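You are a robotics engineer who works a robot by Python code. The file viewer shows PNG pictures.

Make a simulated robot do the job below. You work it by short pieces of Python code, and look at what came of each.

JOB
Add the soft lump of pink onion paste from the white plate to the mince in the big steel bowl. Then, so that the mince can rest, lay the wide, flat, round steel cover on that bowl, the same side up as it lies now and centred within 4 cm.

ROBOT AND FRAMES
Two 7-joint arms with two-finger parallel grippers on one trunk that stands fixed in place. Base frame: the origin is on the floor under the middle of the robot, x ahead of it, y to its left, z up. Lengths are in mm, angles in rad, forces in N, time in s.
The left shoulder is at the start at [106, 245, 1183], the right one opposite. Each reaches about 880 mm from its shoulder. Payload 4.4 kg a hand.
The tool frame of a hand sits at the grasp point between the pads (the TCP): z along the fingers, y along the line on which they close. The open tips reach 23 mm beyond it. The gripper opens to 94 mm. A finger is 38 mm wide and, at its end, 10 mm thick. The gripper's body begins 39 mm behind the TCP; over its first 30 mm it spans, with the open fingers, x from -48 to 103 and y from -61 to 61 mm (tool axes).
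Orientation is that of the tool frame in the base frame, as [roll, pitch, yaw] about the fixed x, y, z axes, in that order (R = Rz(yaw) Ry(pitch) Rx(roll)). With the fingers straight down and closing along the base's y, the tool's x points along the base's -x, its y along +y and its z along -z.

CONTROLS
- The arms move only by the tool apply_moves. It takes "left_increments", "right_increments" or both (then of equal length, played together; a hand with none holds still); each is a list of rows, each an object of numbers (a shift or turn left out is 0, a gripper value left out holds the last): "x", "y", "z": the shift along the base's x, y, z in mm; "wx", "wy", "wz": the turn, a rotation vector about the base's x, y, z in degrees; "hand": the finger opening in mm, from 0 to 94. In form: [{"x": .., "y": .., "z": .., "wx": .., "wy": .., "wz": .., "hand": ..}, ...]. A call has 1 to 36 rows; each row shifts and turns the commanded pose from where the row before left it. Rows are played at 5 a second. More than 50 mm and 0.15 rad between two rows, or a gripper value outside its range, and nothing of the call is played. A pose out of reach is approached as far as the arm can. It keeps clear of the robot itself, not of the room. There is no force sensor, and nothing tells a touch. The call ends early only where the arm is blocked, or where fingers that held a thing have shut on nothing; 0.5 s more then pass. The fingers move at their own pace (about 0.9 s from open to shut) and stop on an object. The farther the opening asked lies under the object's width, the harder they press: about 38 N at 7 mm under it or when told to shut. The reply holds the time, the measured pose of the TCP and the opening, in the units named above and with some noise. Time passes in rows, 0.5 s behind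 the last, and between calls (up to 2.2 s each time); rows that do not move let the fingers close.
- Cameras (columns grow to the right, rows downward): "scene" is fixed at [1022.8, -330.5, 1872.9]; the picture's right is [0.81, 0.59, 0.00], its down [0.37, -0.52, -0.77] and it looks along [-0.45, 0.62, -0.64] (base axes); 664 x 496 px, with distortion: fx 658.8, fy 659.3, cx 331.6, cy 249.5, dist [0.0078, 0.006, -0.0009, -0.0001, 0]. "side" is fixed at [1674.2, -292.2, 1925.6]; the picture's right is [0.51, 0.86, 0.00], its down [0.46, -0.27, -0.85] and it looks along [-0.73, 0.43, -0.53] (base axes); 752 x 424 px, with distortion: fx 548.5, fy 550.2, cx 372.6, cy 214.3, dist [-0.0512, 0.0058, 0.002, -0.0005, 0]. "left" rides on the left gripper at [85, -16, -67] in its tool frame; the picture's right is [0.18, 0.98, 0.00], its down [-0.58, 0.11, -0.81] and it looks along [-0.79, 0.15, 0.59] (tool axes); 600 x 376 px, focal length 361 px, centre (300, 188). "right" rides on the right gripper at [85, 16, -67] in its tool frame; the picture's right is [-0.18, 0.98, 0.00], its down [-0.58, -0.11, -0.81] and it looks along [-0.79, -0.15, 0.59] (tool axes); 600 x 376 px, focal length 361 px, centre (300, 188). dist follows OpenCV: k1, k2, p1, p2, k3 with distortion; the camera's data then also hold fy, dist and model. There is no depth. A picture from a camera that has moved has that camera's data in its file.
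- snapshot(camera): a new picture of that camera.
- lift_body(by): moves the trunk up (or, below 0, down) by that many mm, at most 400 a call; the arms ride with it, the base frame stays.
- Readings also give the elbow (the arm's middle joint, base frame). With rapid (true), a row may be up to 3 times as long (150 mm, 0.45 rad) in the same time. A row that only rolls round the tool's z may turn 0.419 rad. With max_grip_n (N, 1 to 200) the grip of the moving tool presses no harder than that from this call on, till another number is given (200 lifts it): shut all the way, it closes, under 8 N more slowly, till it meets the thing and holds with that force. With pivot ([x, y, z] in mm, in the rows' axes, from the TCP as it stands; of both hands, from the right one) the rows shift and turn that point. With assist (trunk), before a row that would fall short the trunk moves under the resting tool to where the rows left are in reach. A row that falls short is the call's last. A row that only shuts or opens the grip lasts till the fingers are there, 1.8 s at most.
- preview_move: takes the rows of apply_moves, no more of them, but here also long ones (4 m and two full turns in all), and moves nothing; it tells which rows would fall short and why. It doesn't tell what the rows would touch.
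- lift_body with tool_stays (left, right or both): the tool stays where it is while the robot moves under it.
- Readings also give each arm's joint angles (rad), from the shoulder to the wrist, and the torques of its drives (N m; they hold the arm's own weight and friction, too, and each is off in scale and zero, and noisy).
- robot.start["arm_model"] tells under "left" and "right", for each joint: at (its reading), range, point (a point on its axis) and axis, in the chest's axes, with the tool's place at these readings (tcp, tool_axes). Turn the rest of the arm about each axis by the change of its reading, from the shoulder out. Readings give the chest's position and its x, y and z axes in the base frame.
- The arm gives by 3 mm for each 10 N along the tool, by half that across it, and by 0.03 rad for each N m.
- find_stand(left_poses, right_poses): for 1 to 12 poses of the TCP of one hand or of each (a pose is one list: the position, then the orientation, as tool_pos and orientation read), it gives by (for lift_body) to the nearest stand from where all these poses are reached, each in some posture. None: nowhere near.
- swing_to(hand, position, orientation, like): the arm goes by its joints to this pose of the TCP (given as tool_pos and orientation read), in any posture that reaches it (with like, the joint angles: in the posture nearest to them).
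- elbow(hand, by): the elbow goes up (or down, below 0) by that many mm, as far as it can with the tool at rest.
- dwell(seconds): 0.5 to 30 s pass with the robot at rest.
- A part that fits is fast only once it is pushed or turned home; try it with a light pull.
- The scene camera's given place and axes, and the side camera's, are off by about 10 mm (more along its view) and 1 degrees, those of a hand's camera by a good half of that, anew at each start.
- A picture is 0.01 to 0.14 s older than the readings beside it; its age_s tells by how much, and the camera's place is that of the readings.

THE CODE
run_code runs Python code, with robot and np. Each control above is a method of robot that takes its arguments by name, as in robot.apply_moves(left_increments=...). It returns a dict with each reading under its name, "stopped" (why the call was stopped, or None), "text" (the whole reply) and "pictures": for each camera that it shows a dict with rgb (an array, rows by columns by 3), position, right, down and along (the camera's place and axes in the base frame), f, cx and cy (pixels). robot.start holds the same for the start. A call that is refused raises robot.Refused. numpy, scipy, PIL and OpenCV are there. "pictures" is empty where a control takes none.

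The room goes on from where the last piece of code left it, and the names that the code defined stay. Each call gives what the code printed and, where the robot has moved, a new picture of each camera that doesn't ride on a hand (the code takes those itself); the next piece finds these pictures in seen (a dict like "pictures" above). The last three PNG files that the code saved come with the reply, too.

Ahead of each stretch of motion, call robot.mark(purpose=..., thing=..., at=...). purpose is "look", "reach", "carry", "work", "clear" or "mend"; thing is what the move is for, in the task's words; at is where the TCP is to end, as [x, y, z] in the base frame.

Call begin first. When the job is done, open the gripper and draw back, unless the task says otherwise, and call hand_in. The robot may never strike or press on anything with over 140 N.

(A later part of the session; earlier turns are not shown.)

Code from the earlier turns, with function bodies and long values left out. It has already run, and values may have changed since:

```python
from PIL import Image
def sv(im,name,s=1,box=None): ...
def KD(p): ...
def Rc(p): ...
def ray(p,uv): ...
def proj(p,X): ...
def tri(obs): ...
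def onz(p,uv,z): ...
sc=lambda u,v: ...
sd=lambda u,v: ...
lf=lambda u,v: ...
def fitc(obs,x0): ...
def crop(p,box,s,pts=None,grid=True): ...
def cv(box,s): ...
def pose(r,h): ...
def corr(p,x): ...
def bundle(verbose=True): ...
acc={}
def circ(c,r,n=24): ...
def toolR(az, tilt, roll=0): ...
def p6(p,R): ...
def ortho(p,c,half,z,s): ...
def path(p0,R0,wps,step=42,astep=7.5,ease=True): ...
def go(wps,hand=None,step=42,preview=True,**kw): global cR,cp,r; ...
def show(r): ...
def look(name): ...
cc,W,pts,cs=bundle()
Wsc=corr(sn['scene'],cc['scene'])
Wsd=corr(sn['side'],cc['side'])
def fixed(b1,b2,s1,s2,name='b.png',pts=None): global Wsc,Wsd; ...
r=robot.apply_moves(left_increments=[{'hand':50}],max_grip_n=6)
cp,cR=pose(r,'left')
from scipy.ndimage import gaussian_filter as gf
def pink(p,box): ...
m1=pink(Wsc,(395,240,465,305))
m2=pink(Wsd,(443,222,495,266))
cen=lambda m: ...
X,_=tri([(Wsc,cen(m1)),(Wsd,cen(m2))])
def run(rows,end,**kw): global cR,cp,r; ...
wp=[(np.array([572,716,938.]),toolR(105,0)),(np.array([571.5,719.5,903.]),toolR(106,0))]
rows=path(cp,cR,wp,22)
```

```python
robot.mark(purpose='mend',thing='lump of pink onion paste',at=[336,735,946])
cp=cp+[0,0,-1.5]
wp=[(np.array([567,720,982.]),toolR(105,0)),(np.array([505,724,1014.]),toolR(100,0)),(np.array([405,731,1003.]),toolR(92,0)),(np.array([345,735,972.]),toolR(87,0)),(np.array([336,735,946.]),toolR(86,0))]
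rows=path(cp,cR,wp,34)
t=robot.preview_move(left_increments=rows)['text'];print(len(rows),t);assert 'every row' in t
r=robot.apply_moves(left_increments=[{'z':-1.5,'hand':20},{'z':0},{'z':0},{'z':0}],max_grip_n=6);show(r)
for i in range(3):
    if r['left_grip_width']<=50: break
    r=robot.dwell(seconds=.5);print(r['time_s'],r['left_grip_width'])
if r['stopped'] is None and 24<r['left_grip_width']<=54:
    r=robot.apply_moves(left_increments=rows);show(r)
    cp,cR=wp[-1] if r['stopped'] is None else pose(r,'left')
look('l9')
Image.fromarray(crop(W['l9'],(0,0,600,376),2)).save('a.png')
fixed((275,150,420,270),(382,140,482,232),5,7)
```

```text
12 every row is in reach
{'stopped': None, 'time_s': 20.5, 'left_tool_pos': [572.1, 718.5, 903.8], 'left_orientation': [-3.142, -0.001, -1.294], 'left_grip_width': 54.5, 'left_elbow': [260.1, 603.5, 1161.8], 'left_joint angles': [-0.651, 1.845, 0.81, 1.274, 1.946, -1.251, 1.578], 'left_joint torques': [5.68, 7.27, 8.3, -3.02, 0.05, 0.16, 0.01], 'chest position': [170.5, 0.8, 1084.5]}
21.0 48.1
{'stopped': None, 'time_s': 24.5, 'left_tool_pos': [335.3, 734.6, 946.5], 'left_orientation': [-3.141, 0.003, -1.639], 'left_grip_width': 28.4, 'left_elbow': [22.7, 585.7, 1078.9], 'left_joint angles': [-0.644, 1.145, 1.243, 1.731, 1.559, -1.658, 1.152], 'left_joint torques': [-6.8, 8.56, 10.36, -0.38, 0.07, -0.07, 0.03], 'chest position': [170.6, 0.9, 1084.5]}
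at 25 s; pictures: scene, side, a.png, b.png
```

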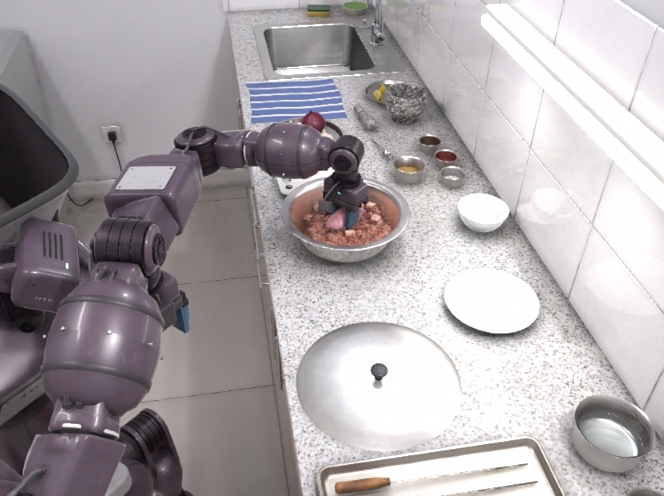

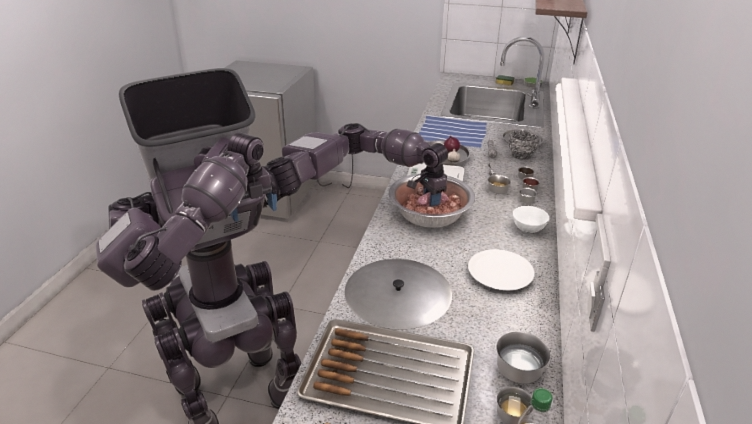

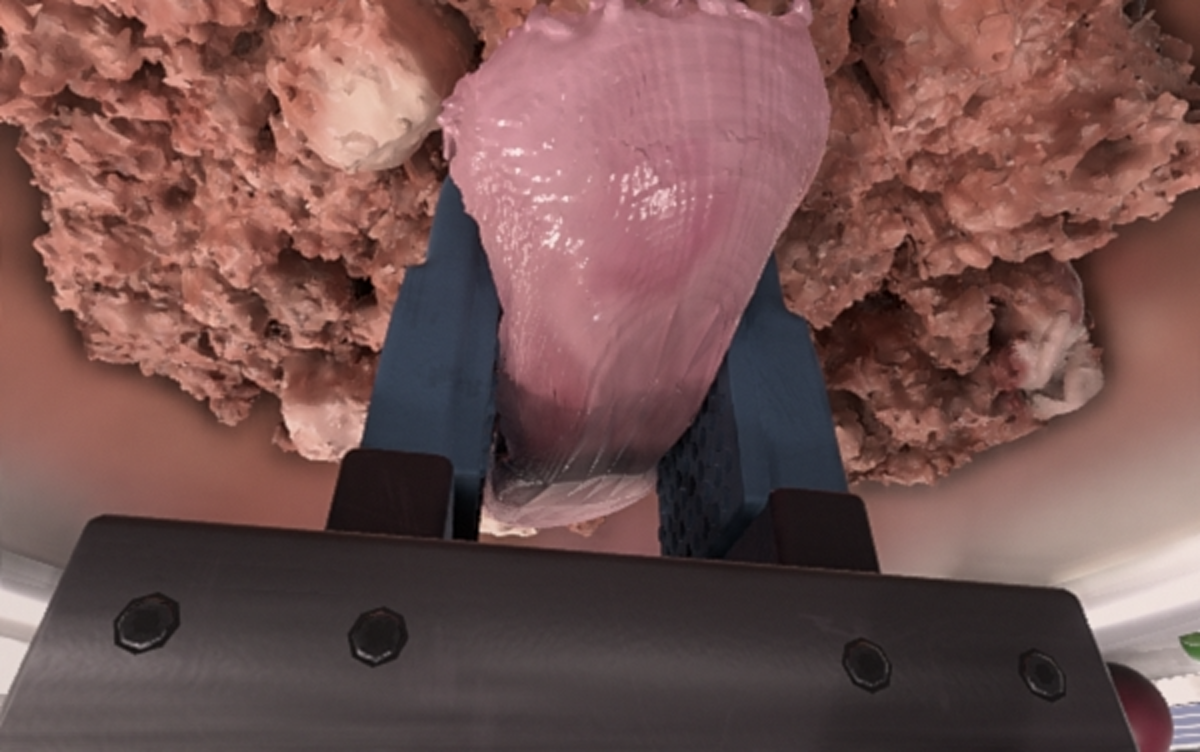

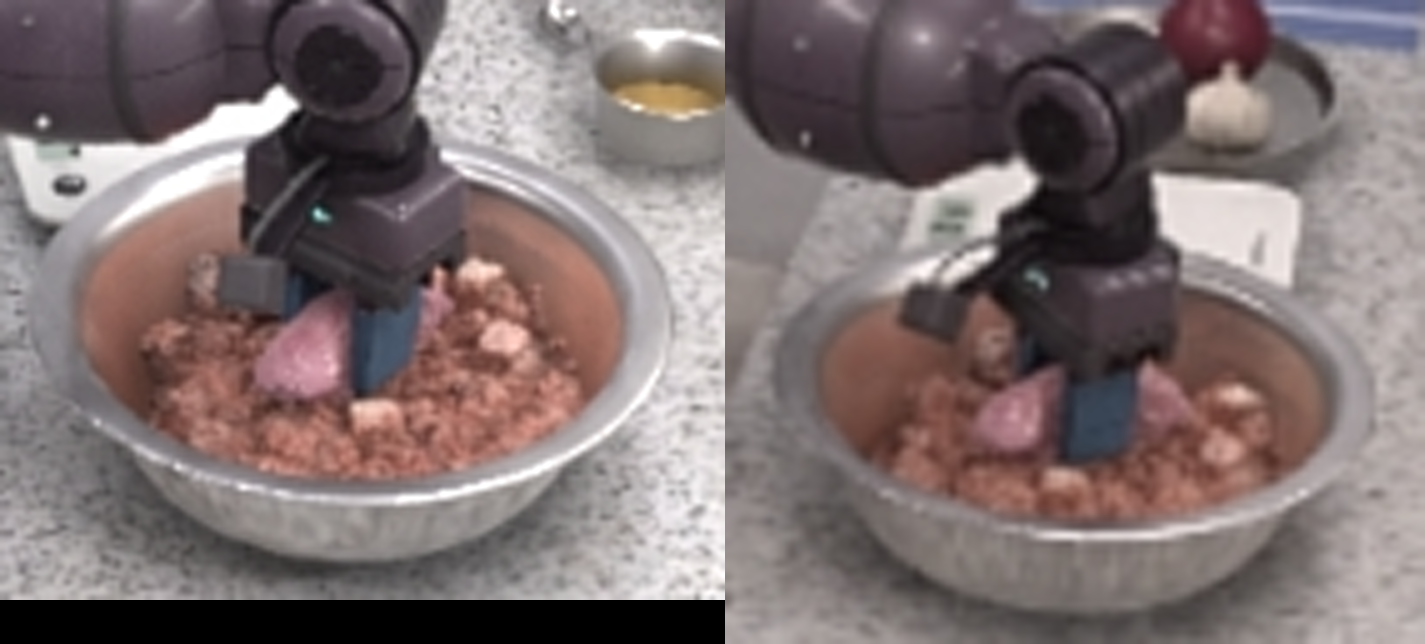

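```python
robot.mark(purpose='clear',thing='lump of pink onion paste',at=[345,700,1020])
wp=[(np.array([336,732,985.]),toolR(86,0)),(np.array([345,700,1020.]),toolR(78,0))]
run([{'hand':72}]+path(cp,cR,wp,30),wp[-1])
look('l10')
Image.fromarray(crop(W['l10'],(0,0,600,376),2,circ(cs['bowl'],cs['bowl'][3],72)[0:36])).save('a.png')
fixed((275,150,420,270),(382,140,482,232),5,7)
```

```text
{'stopped': None, 'time_s': 26.7, 'left_tool_pos': [344.3, 698.4, 1019.0], 'left_orientation': [-3.141, 0.005, -1.777], 'left_grip_width': 72.4, 'left_elbow': [21.2, 582.8, 1117.8], 'left_joint angles': [-0.773, 1.173, 1.459, 1.82, 1.682, -1.745, 1.115], 'left_joint torques': [-6.7, 5.87, 10.69, -1.28, 0.0, -0.13, 0.06], 'chest position': [171.2, 0.2, 1084.3]}
at 27 s; pictures: scene, side, a.png, b.png
```

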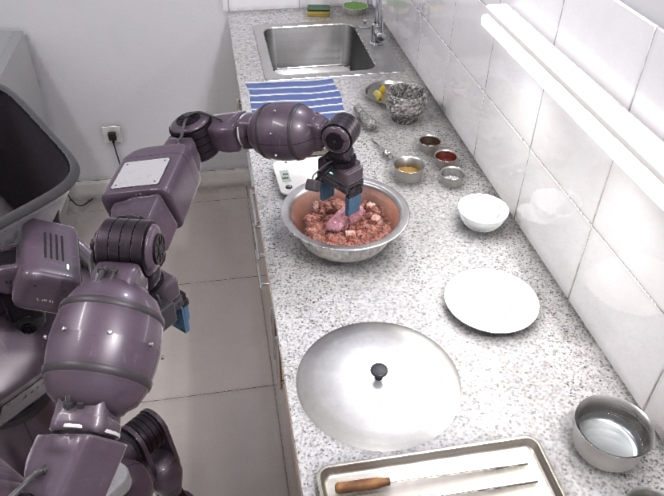

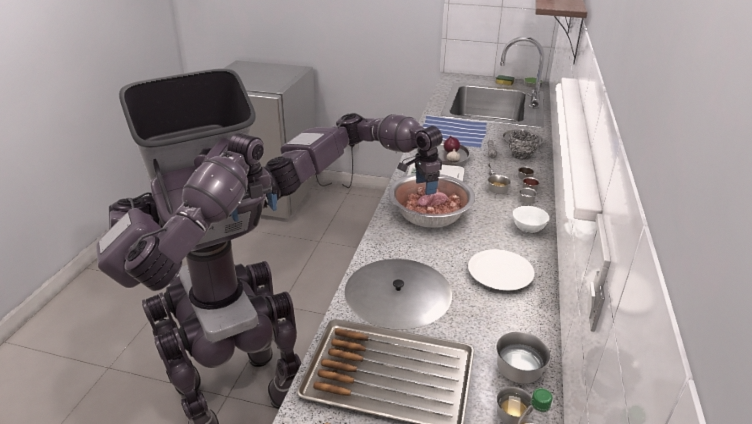

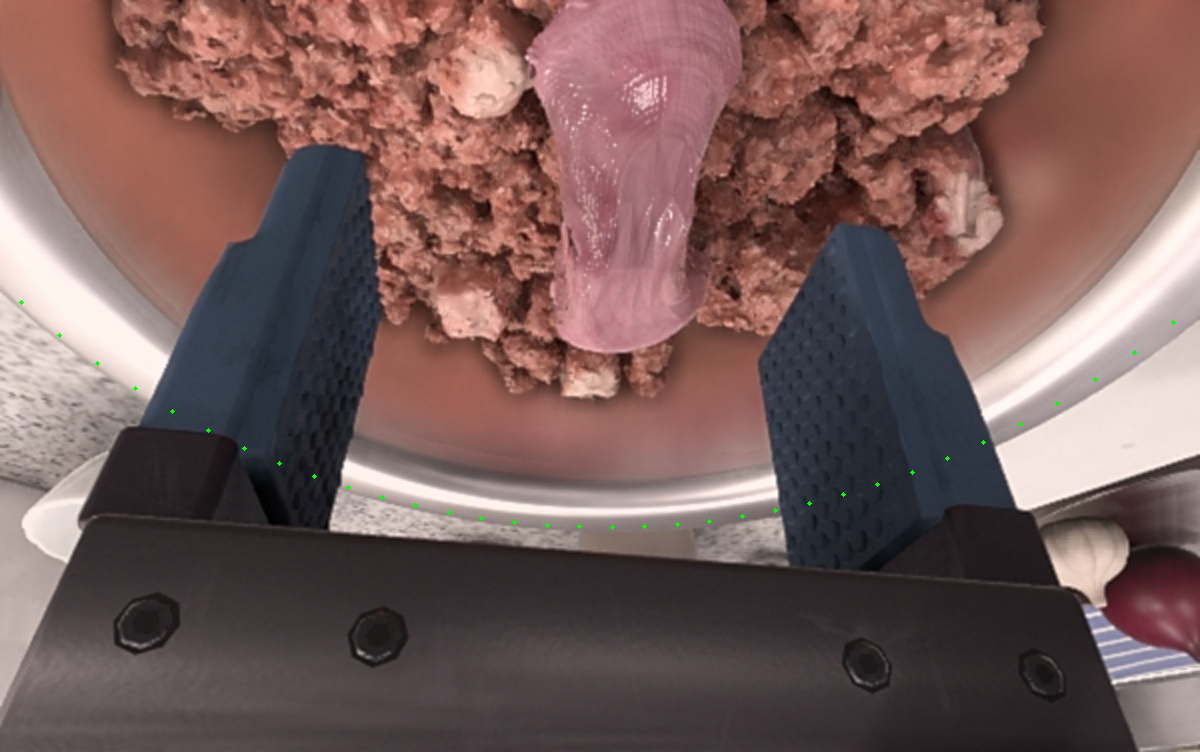

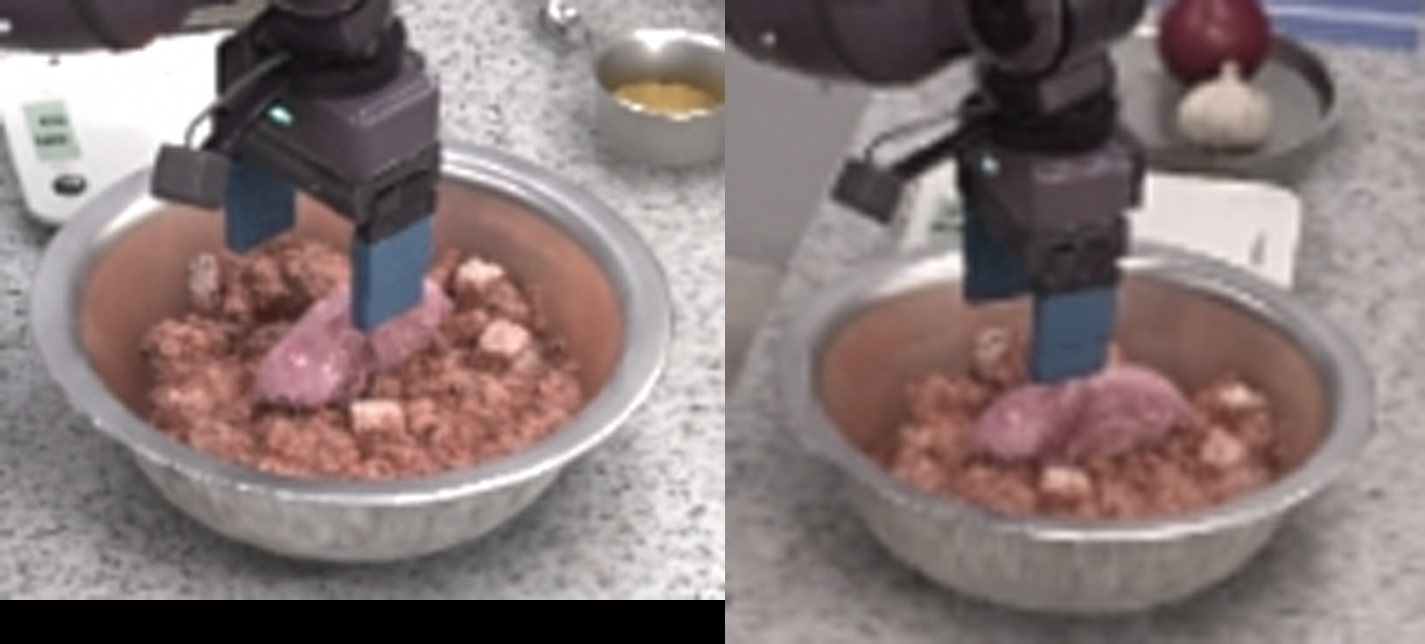

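```python
g=cv((382,140),7)
for uv in [(295,392),(395,363),(435,372)]:
    o,d=ray(Wsd,g(*uv));print([(o+d*(x-o[0])/d[0]).round() for x in (322,330,338)])
k=cv((246,124),16)
for nm,uv in [('stem base centre',(1213-960,150)),('head centre',(1197-960,308))]:
    o,d=ray(W['l0'],k(*uv));print(nm,(o+d*(641.8-o[0])/d[0]).round(1))
k=cv((364,358),16)
for nm,uv in [('stem base centre',(233,322)),('head centre',(243,195))]:
    o,d=ray(W['scene'],k(*uv));print(nm,(o+d*(399.2-o[1])/d[1]).round(1))
K=np.array([641.8,399.1,912.]);az=30;uk=np.array([np.cos(np.radians(az)),np.sin(np.radians(az)),0])
wp=[(np.array([480,550,1015.]),toolR(52,0)),(K-25*uk+[0,0,52],toolR(az,0))]
rows=path(cp,cR,wp+[(K,toolR(az,0)),(K+[-10,10,110],toolR(az,0)),(np.array([341,728,1025.]),toolR(az+20,0)),(np.array([341,728,997.]),toolR(az+20,0))]);print(len(rows),robot.preview_move(left_increments=rows)['text'])
```

```text
[array([322., 708., 948.]), array([330., 702., 954.]), array([338., 696., 960.])]
[array([322., 771., 947.]), array([330., 764., 953.]), array([338., 758., 959.])]
[array([322., 797., 934.]), array([330., 791., 940.]), array([338., 784., 946.])]
stem base centre [641.8 399.1 886.8]
head centre [641.8 399.  907.9]
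stem base centre [642.  399.2 884.5]
head centre [642.  399.2 907.4]
27 every row is in reach
at 27 s; pictures: scene, side
```

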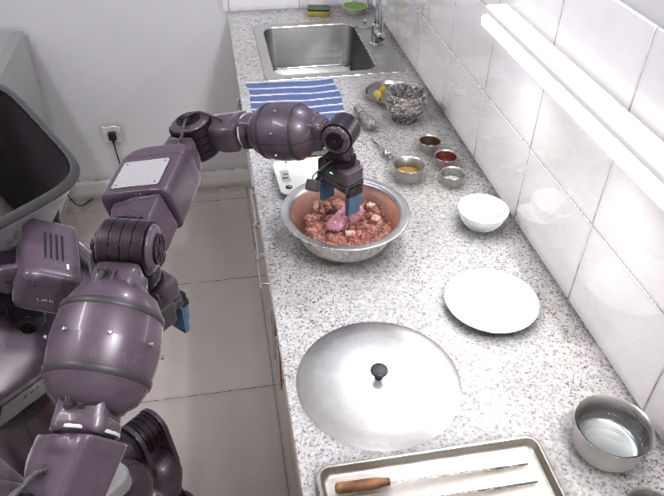

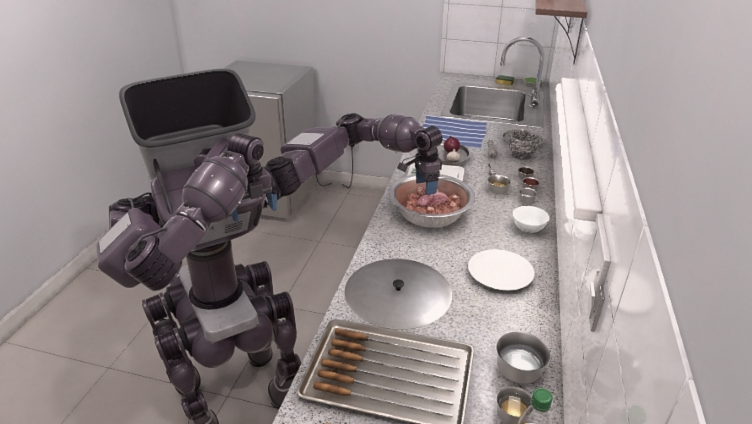

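```python
K=np.array([641.8,399.1,913.5])
robot.mark(purpose='reach',thing='round steel cover',at=K.tolist())
wp=[(np.array([470,570,1015.]),toolR(66,0)),(K+[-8,8,48],toolR(55,0)),(K,toolR(55,0))]
rows=path(cp,cR,wp,36);rows[2]['hand']=60
run(rows,wp[-1],max_grip_n=40)
look('l11')
Image.fromarray(crop(W['l11'],(0,0,600,376),2,circ([641.8,399.1,907.4],15.5))).save('a.png')
fixed((290,300,470,450),(340,240,456,332),4,6.5)
```

```text
{'stopped': None, 'time_s': 29.9, 'left_tool_pos': [641.3, 396.6, 913.8], 'left_orientation': [-3.141, 0.003, -2.177], 'left_grip_width': 60.5, 'left_elbow': [352.4, 558.1, 1185.0], 'left_joint angles': [-0.831, 2.122, 1.208, 1.834, 1.778, -1.23, 1.576], 'left_joint torques': [12.11, -1.2, 9.45, -2.22, -0.05, 0.09, -0.03], 'chest position': [171.0, 0.3, 1084.9]}
at 30 s; pictures: scene, side, a.png, b.png
```

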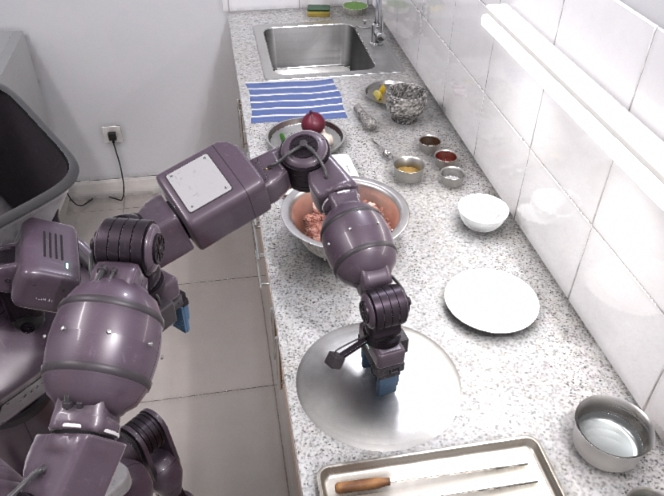

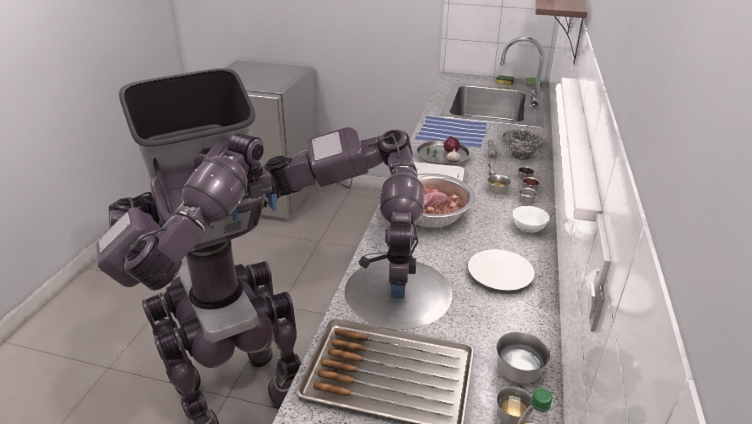

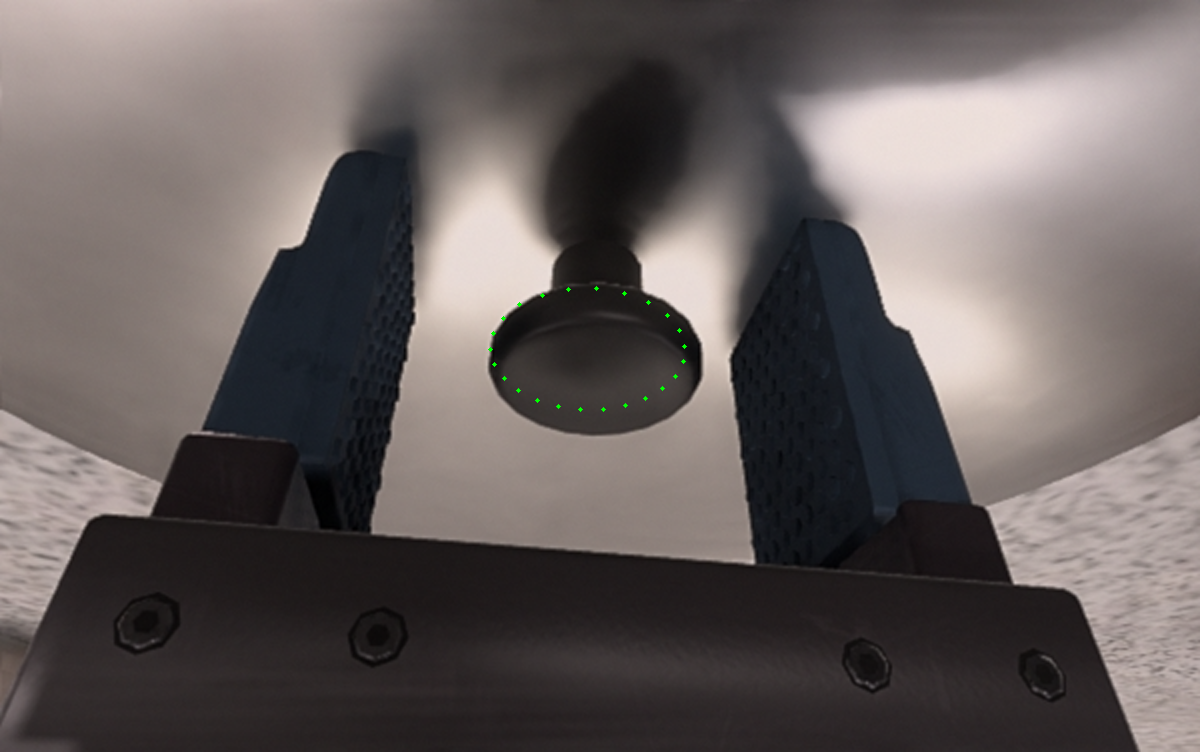

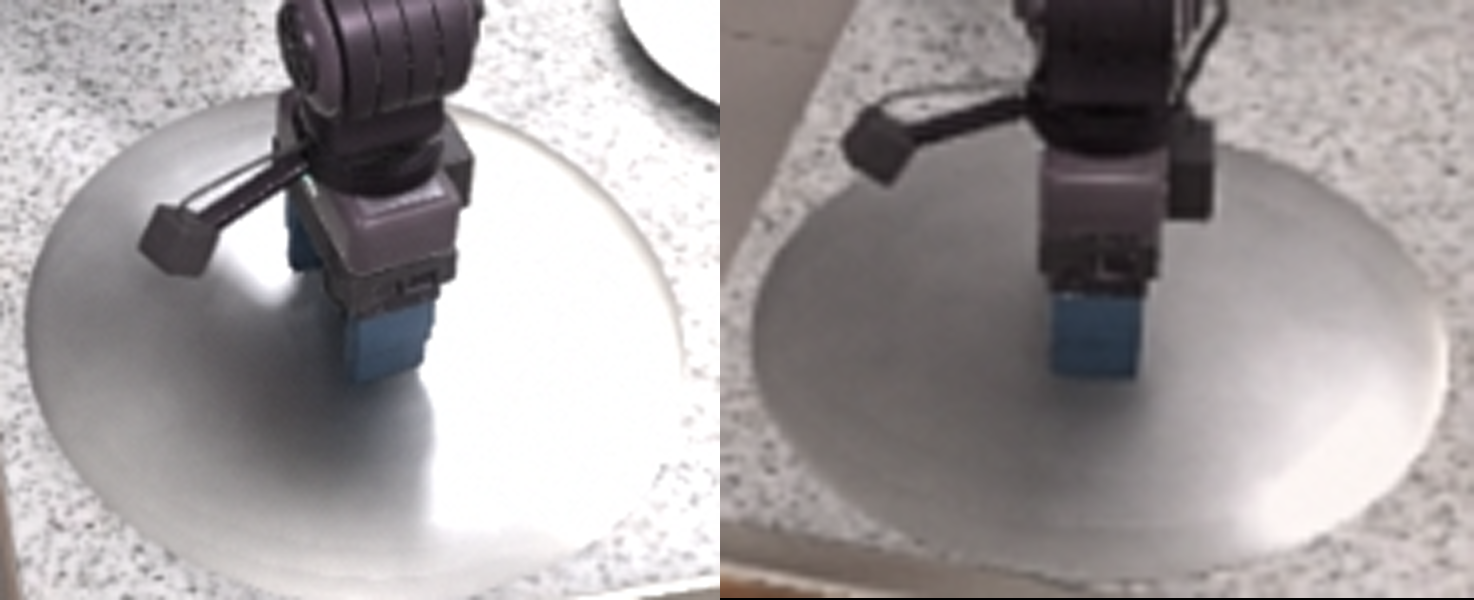

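```python
r=robot.apply_moves(left_increments=[{'hand':0}],max_grip_n=40);show(r)
assert 24<r['left_grip_width']<36
robot.mark(purpose='carry',thing='round steel cover',at=[341.5,728,998])
go([(K+[-3,4,40],toolR(55,0)),(np.array([605,440,1010.]),toolR(55,0))],step=30)
look('l12')
Image.fromarray(np.hstack([W['l11']['rgb'],W['l12']['rgb']])).save('a.png')
T=np.array(r['left_tool_pos'])
fixed((270,220,480,400),(335,195,465,305),3.5,5.7,pts=circ(T+[0,1,-36],156,36))
```

```text
{'stopped': None, 'time_s': 31.3, 'left_tool_pos': [641.2, 396.6, 913.8], 'left_orientation': [-3.141, 0.003, -2.177], 'left_grip_width': 32.9, 'left_elbow': [352.4, 558.1, 1185.0], 'left_joint angles': [-0.829, 2.121, 1.208, 1.834, 1.778, -1.232, 1.576], 'left_joint torques': [13.04, -1.0, 10.03, -2.31, -0.05, -0.07, 0.03], 'chest position': [171.2, 0.2, 1084.8]}
{'stopped': None, 'time_s': 32.7, 'left_tool_pos': [604.3, 440.2, 1009.5], 'left_orientation': [-3.141, 0.001, -2.177], 'left_grip_width': 32.9, 'left_elbow': [288.6, 587.2, 1184.6], 'left_joint angles': [-0.644, 1.927, 1.274, 1.885, 1.833, -1.508, 1.494], 'left_joint torques': [10.87, 3.95, 11.22, -2.68, -0.11, 0.06, 0.01], 'chest position': [171.3, 0.4, 1084.8]}
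at 33 s; pictures: scene, side, a.png, b.png
```

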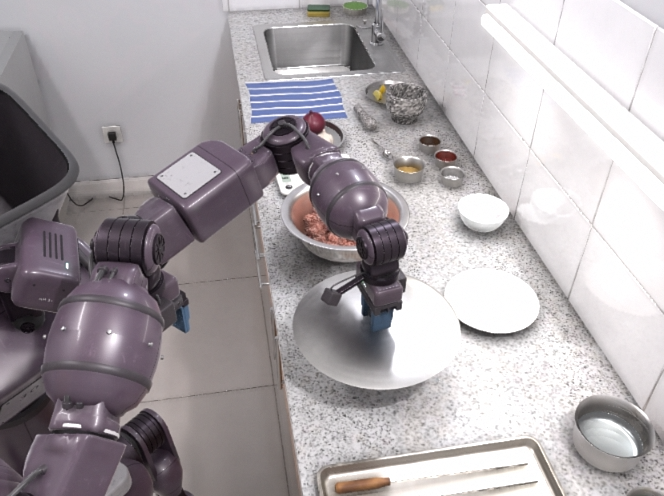

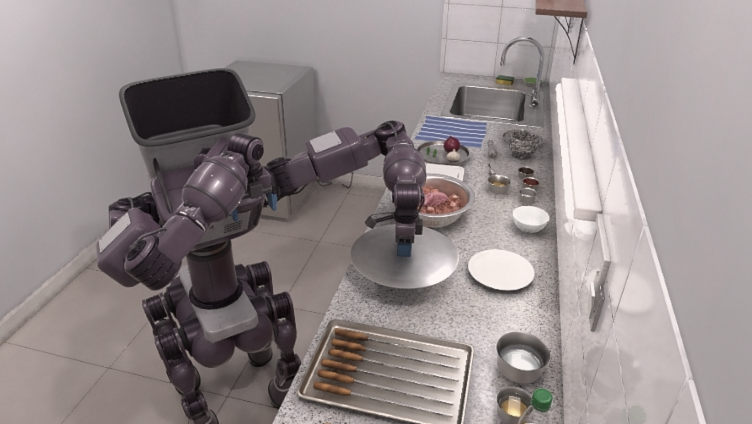

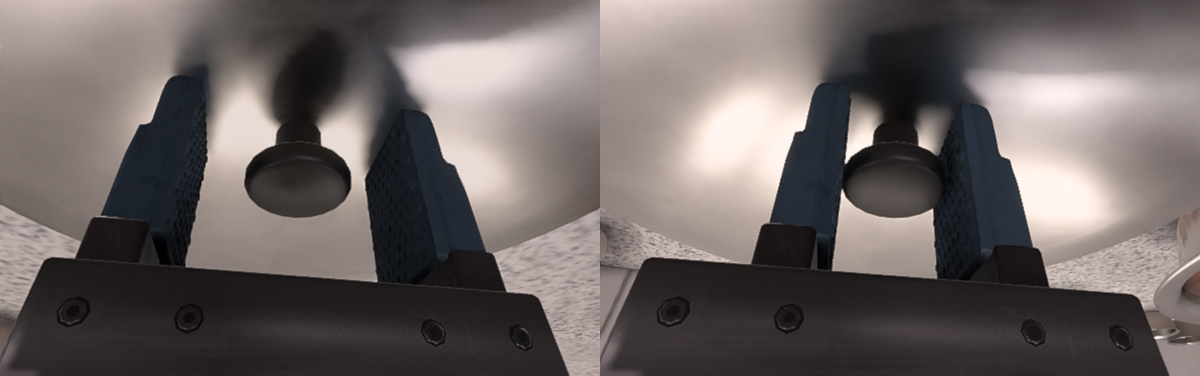

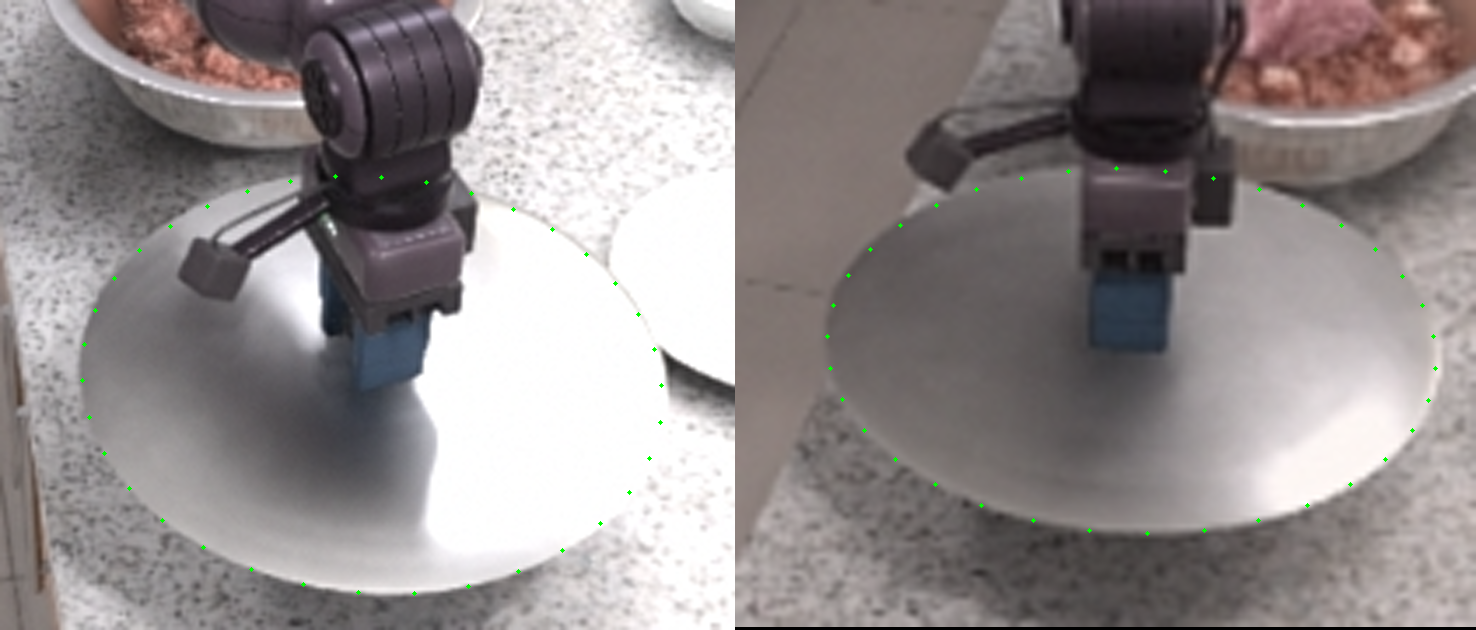

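```python
E=np.array([340.5,726.3,999.])
robot.mark(purpose='carry',thing='round steel cover',at=E.tolist())
R55=toolR(55,0)
rows=path(cp,cR,[(np.array([535,516,1036.]),R55),(np.array([375,689,1036.]),R55),(E+[0,0,11],R55)],34)+[{'z':-7},{'z':-4}]
run(rows,(E,R55))
look('l13')
Image.fromarray(np.hstack([W['l12']['rgb'],W['l13']['rgb']])).save('a.png')
fixed((275,150,420,270),(382,140,482,232),5,7,pts=circ(cs['bowl'],156,36))
```

```text
{'stopped': None, 'time_s': 36.1, 'left_tool_pos': [339.0, 725.6, 999.0], 'left_orientation': [3.141, 0.003, -2.177], 'left_grip_width': 33.2, 'left_elbow': [26.8, 583.6, 1113.1], 'left_joint angles': [-0.759, 1.182, 1.389, 1.737, 1.653, -1.698, 0.634], 'left_joint torques': [-6.81, 6.36, 10.73, -0.92, 0.15, -0.07, -0.05], 'chest position': [171.9, 1.0, 1084.2]}
at 36 s; pictures: scene, side, a.png, b.png
```

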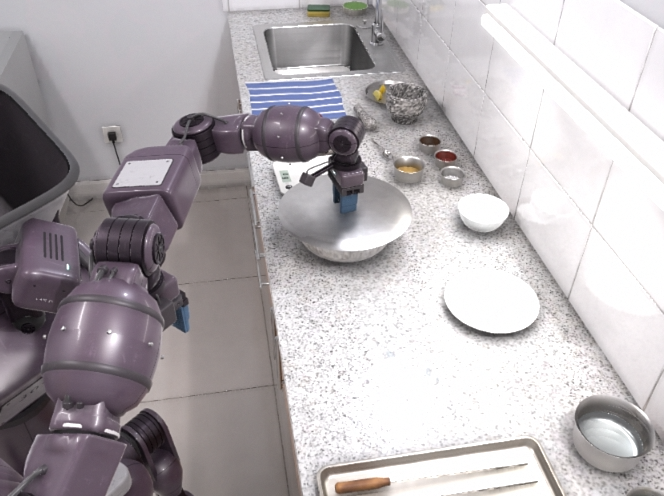

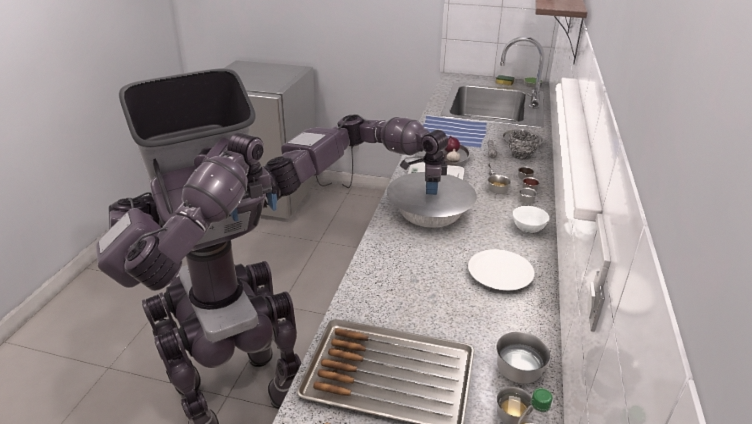

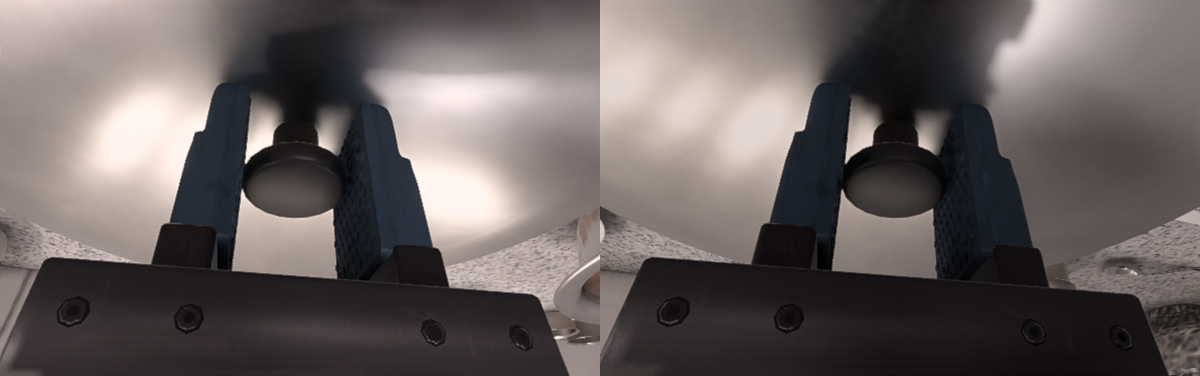

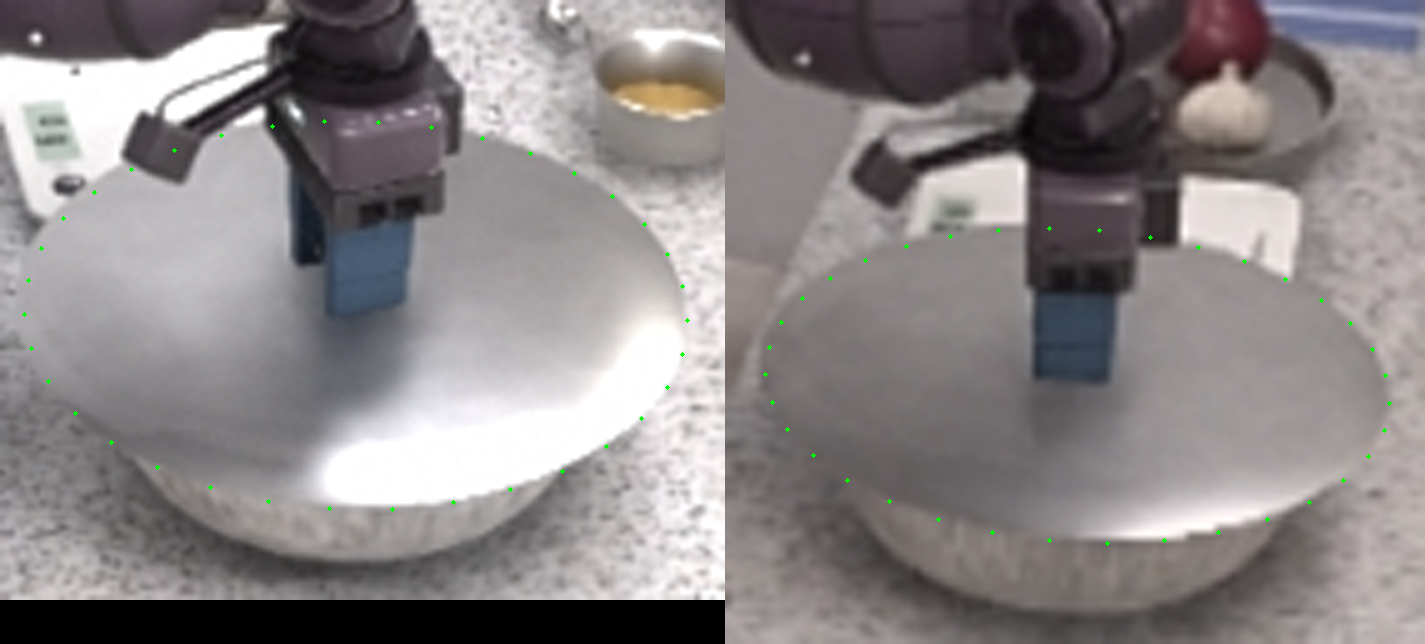

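```python
robot.mark(purpose='clear',thing='round steel cover',at=[335,590,1130])
wp=[(E+[0,-3,55],R55),(np.array([335,590,1130.]),R55)]
run([{'hand':80}]+path(cp,cR,wp,38),wp[-1])
look('l14')
Image.fromarray(crop(W['l14'],(0,0,600,376),2,np.vstack([circ(cs['bowl'],156,48),[[341.3,728,993]]]))).save('a.png')
fixed((275,150,420,270),(382,140,482,232),5,7,pts=np.vstack([circ(cs['bowl'],156,36),[[341.3,728,993]]]))
def dark(p,X,rad):
    u,v=proj(p,X)[0].round().astype(int);im=p['rgb'][v-rad:v+rad+1,u-rad:u+rad+1].mean(2);m=im<(im.min()+np.median(im))/2+10
    c=np.argwhere(m).mean(0);return (u-rad+c[1],v-rad+c[0])
print('knob',tri([(p,dark(p,[341.3,728,991],rd)) for p,rd in ((Wsc,14),(Wsd,10))]),'bowl',cs['bowl'])
Image.fromarray(np.hstack([acc['scene'],Wsc['rgb']])).save('c.png')
```

```text
{'stopped': None, 'time_s': 39.2, 'left_tool_pos': [333.0, 588.0, 1129.3], 'left_orientation': [3.141, 0.003, -2.177], 'left_grip_width': 79.5, 'left_elbow': [12.0, 570.2, 1163.7], 'left_joint angles': [-0.916, 1.169, 1.852, 2.049, 1.948, -1.918, 1.004], 'left_joint torques': [-6.48, 2.22, 8.78, -3.05, 0.1, -0.02, -0.08], 'chest position': [171.9, 1.1, 1084.5]}
knob (array([329.5, 731.5, 986.7]), [np.float64(0.1), np.float64(0.1)]) bowl [341.34574552 727.98981296 962.14928626 149.68562458]
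at 39 s; pictures: scene, side, a.png, b.png, c.png
```

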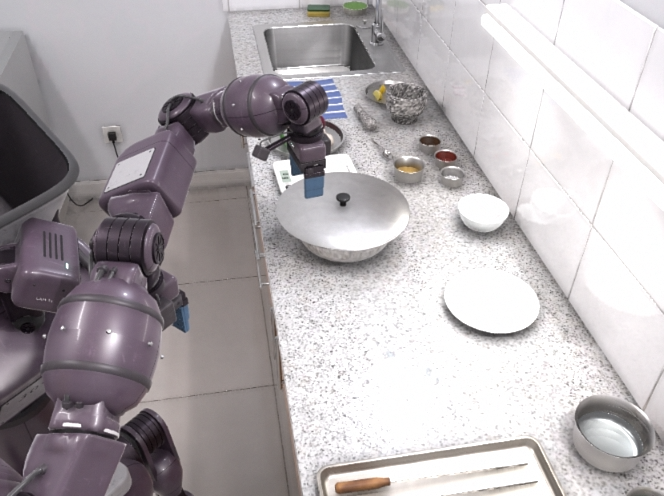

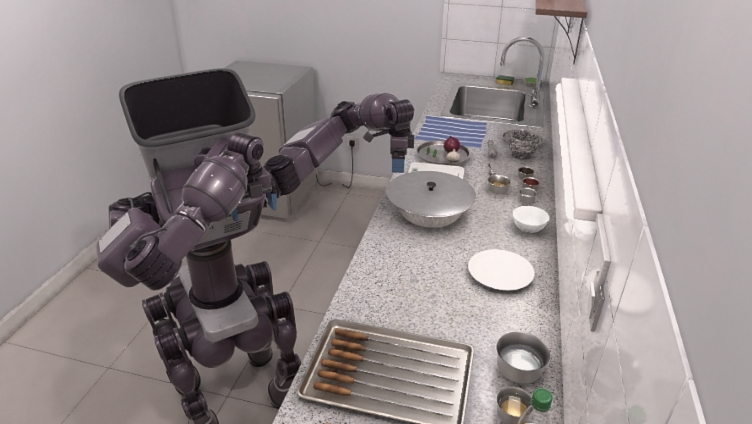

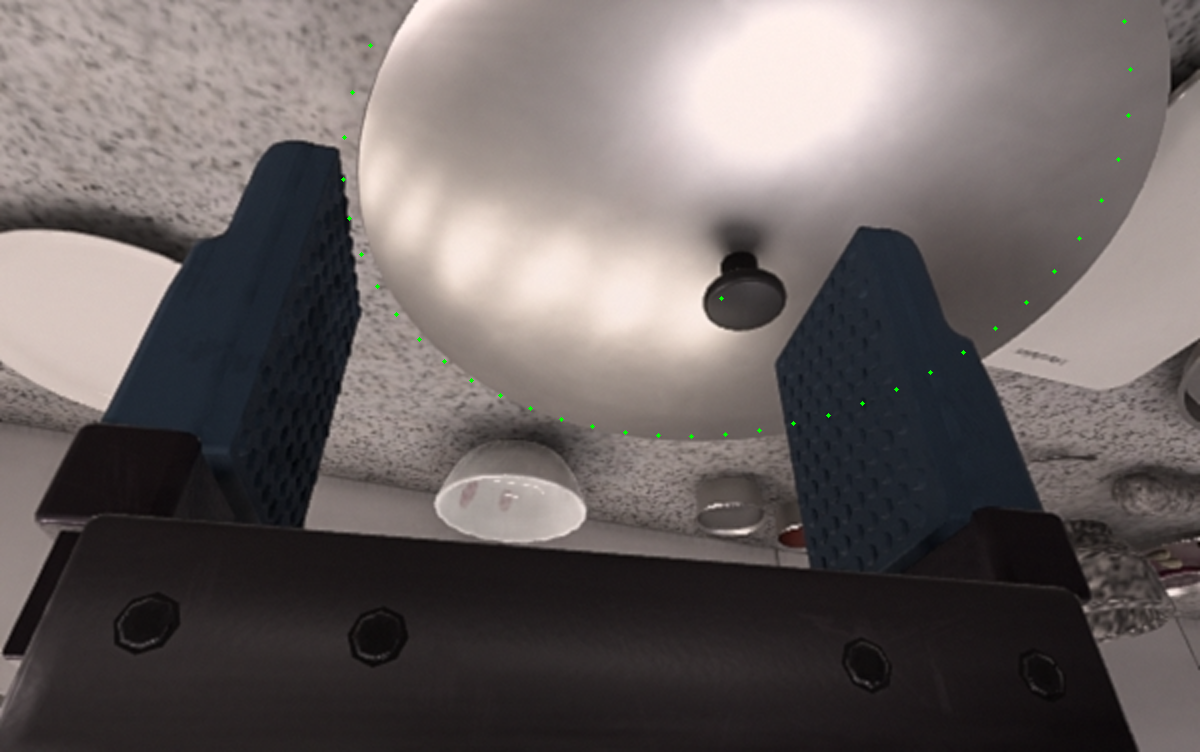

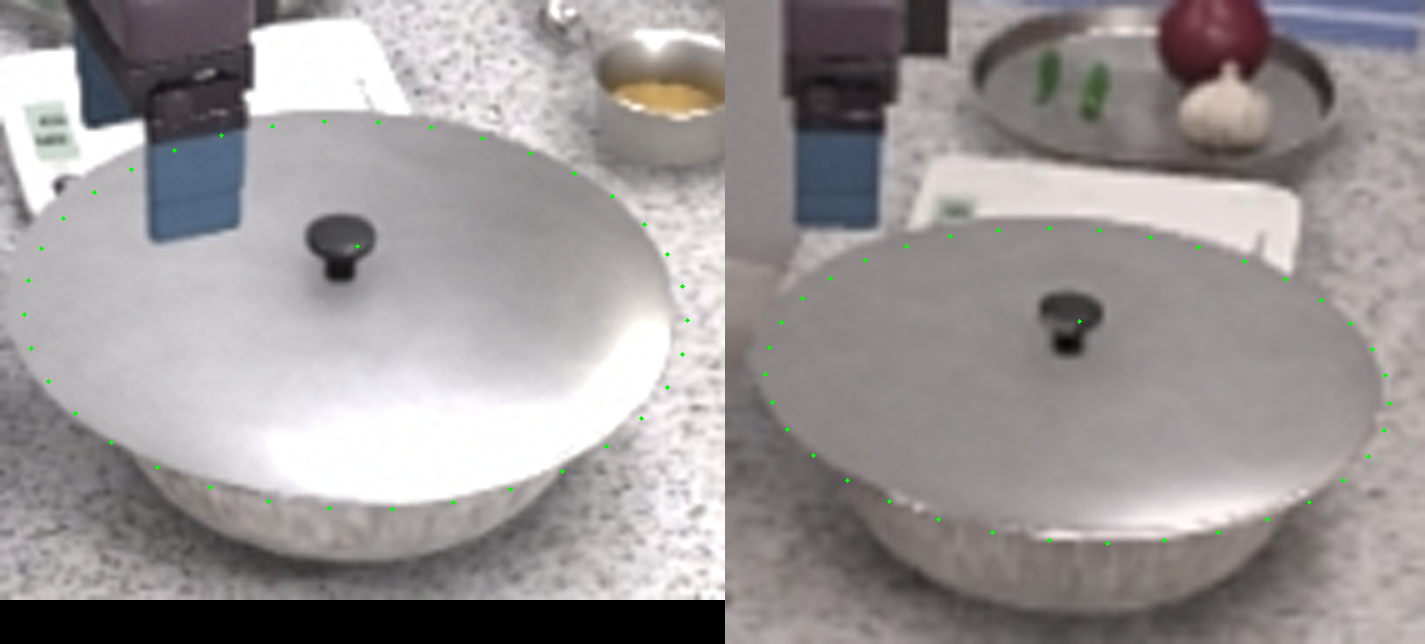

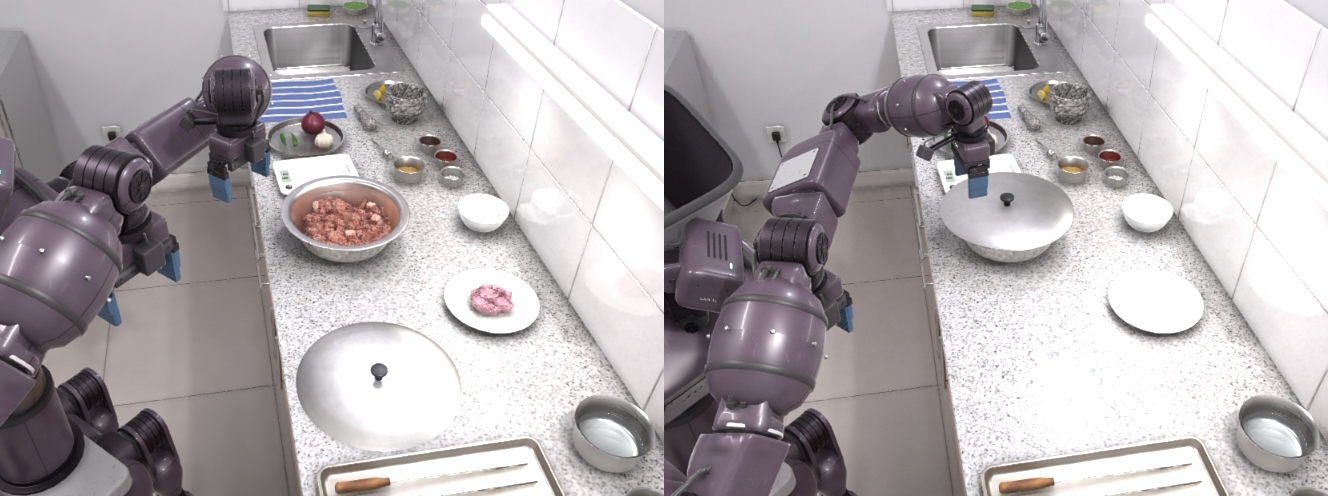

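```python
r=robot.dwell(seconds=3)
look('l15')
for k in ('l14','l15'):
    uv=dark(W[k],[331,731,990],34);print(k,np.round(uv,1),onz(W[k],uv,991).round(1))
Image.fromarray(np.hstack([W['l14']['rgb'],W['l15']['rgb']])).save('a.png')
fixed((275,150,420,270),(382,140,482,232),5,7,pts=np.vstack([circ(cs['bowl'],156,36),[[341.3,728,993]]]))
print('knob',tri([(p,dark(p,[341.3,728,991],rd)) for p,rd in ((Wsc,14),(Wsd,10))]))
```

```text
l14 [377.5 147.8] [328.6 734.8 991. ]
l15 [378.6 148.4] [328.1 735.6 991. ]
knob (array([329.8, 731.3, 986.9]), [np.float64(0.2), np.float64(0.2)])
at 42 s; pictures: scene, side, a.png, b.png
```

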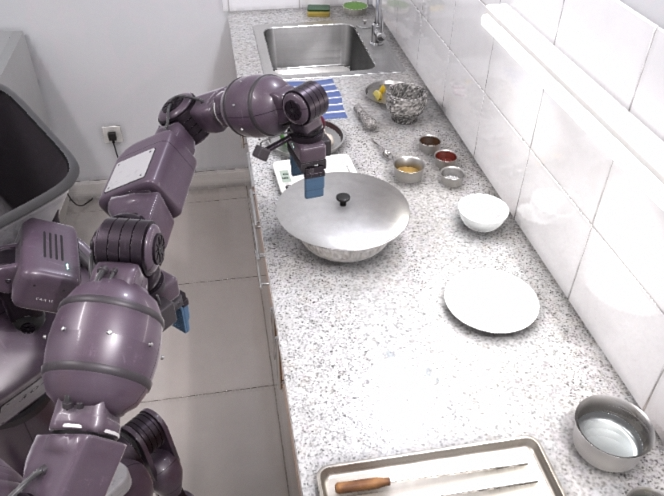

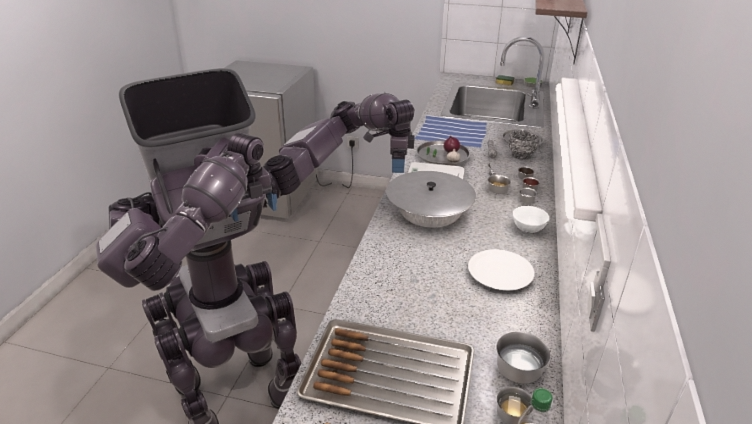

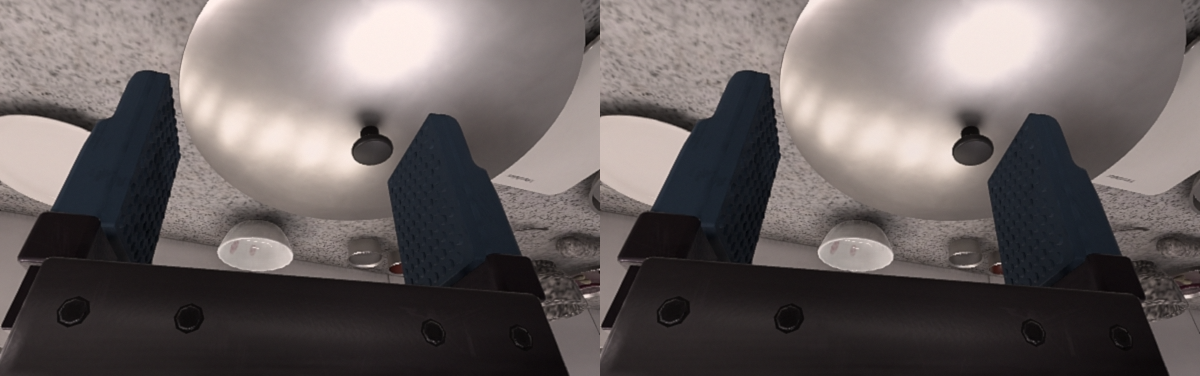

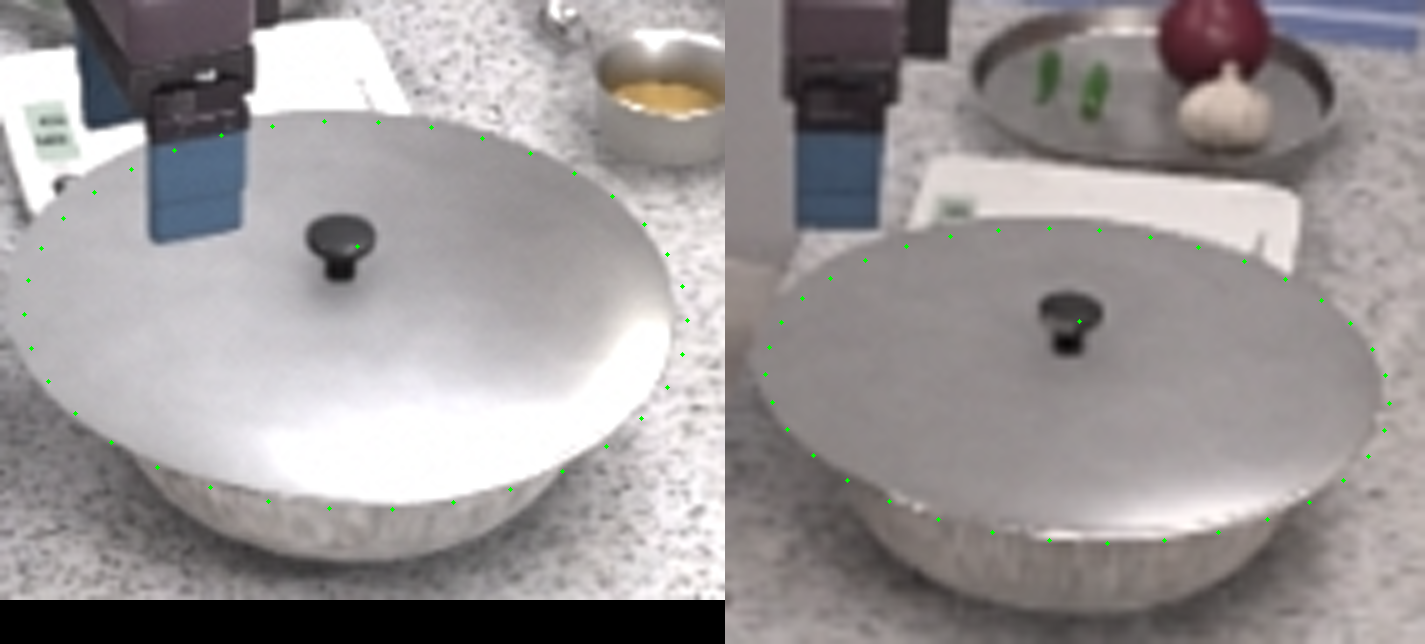

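Request:
hand_in()

```text
Handed in.
```

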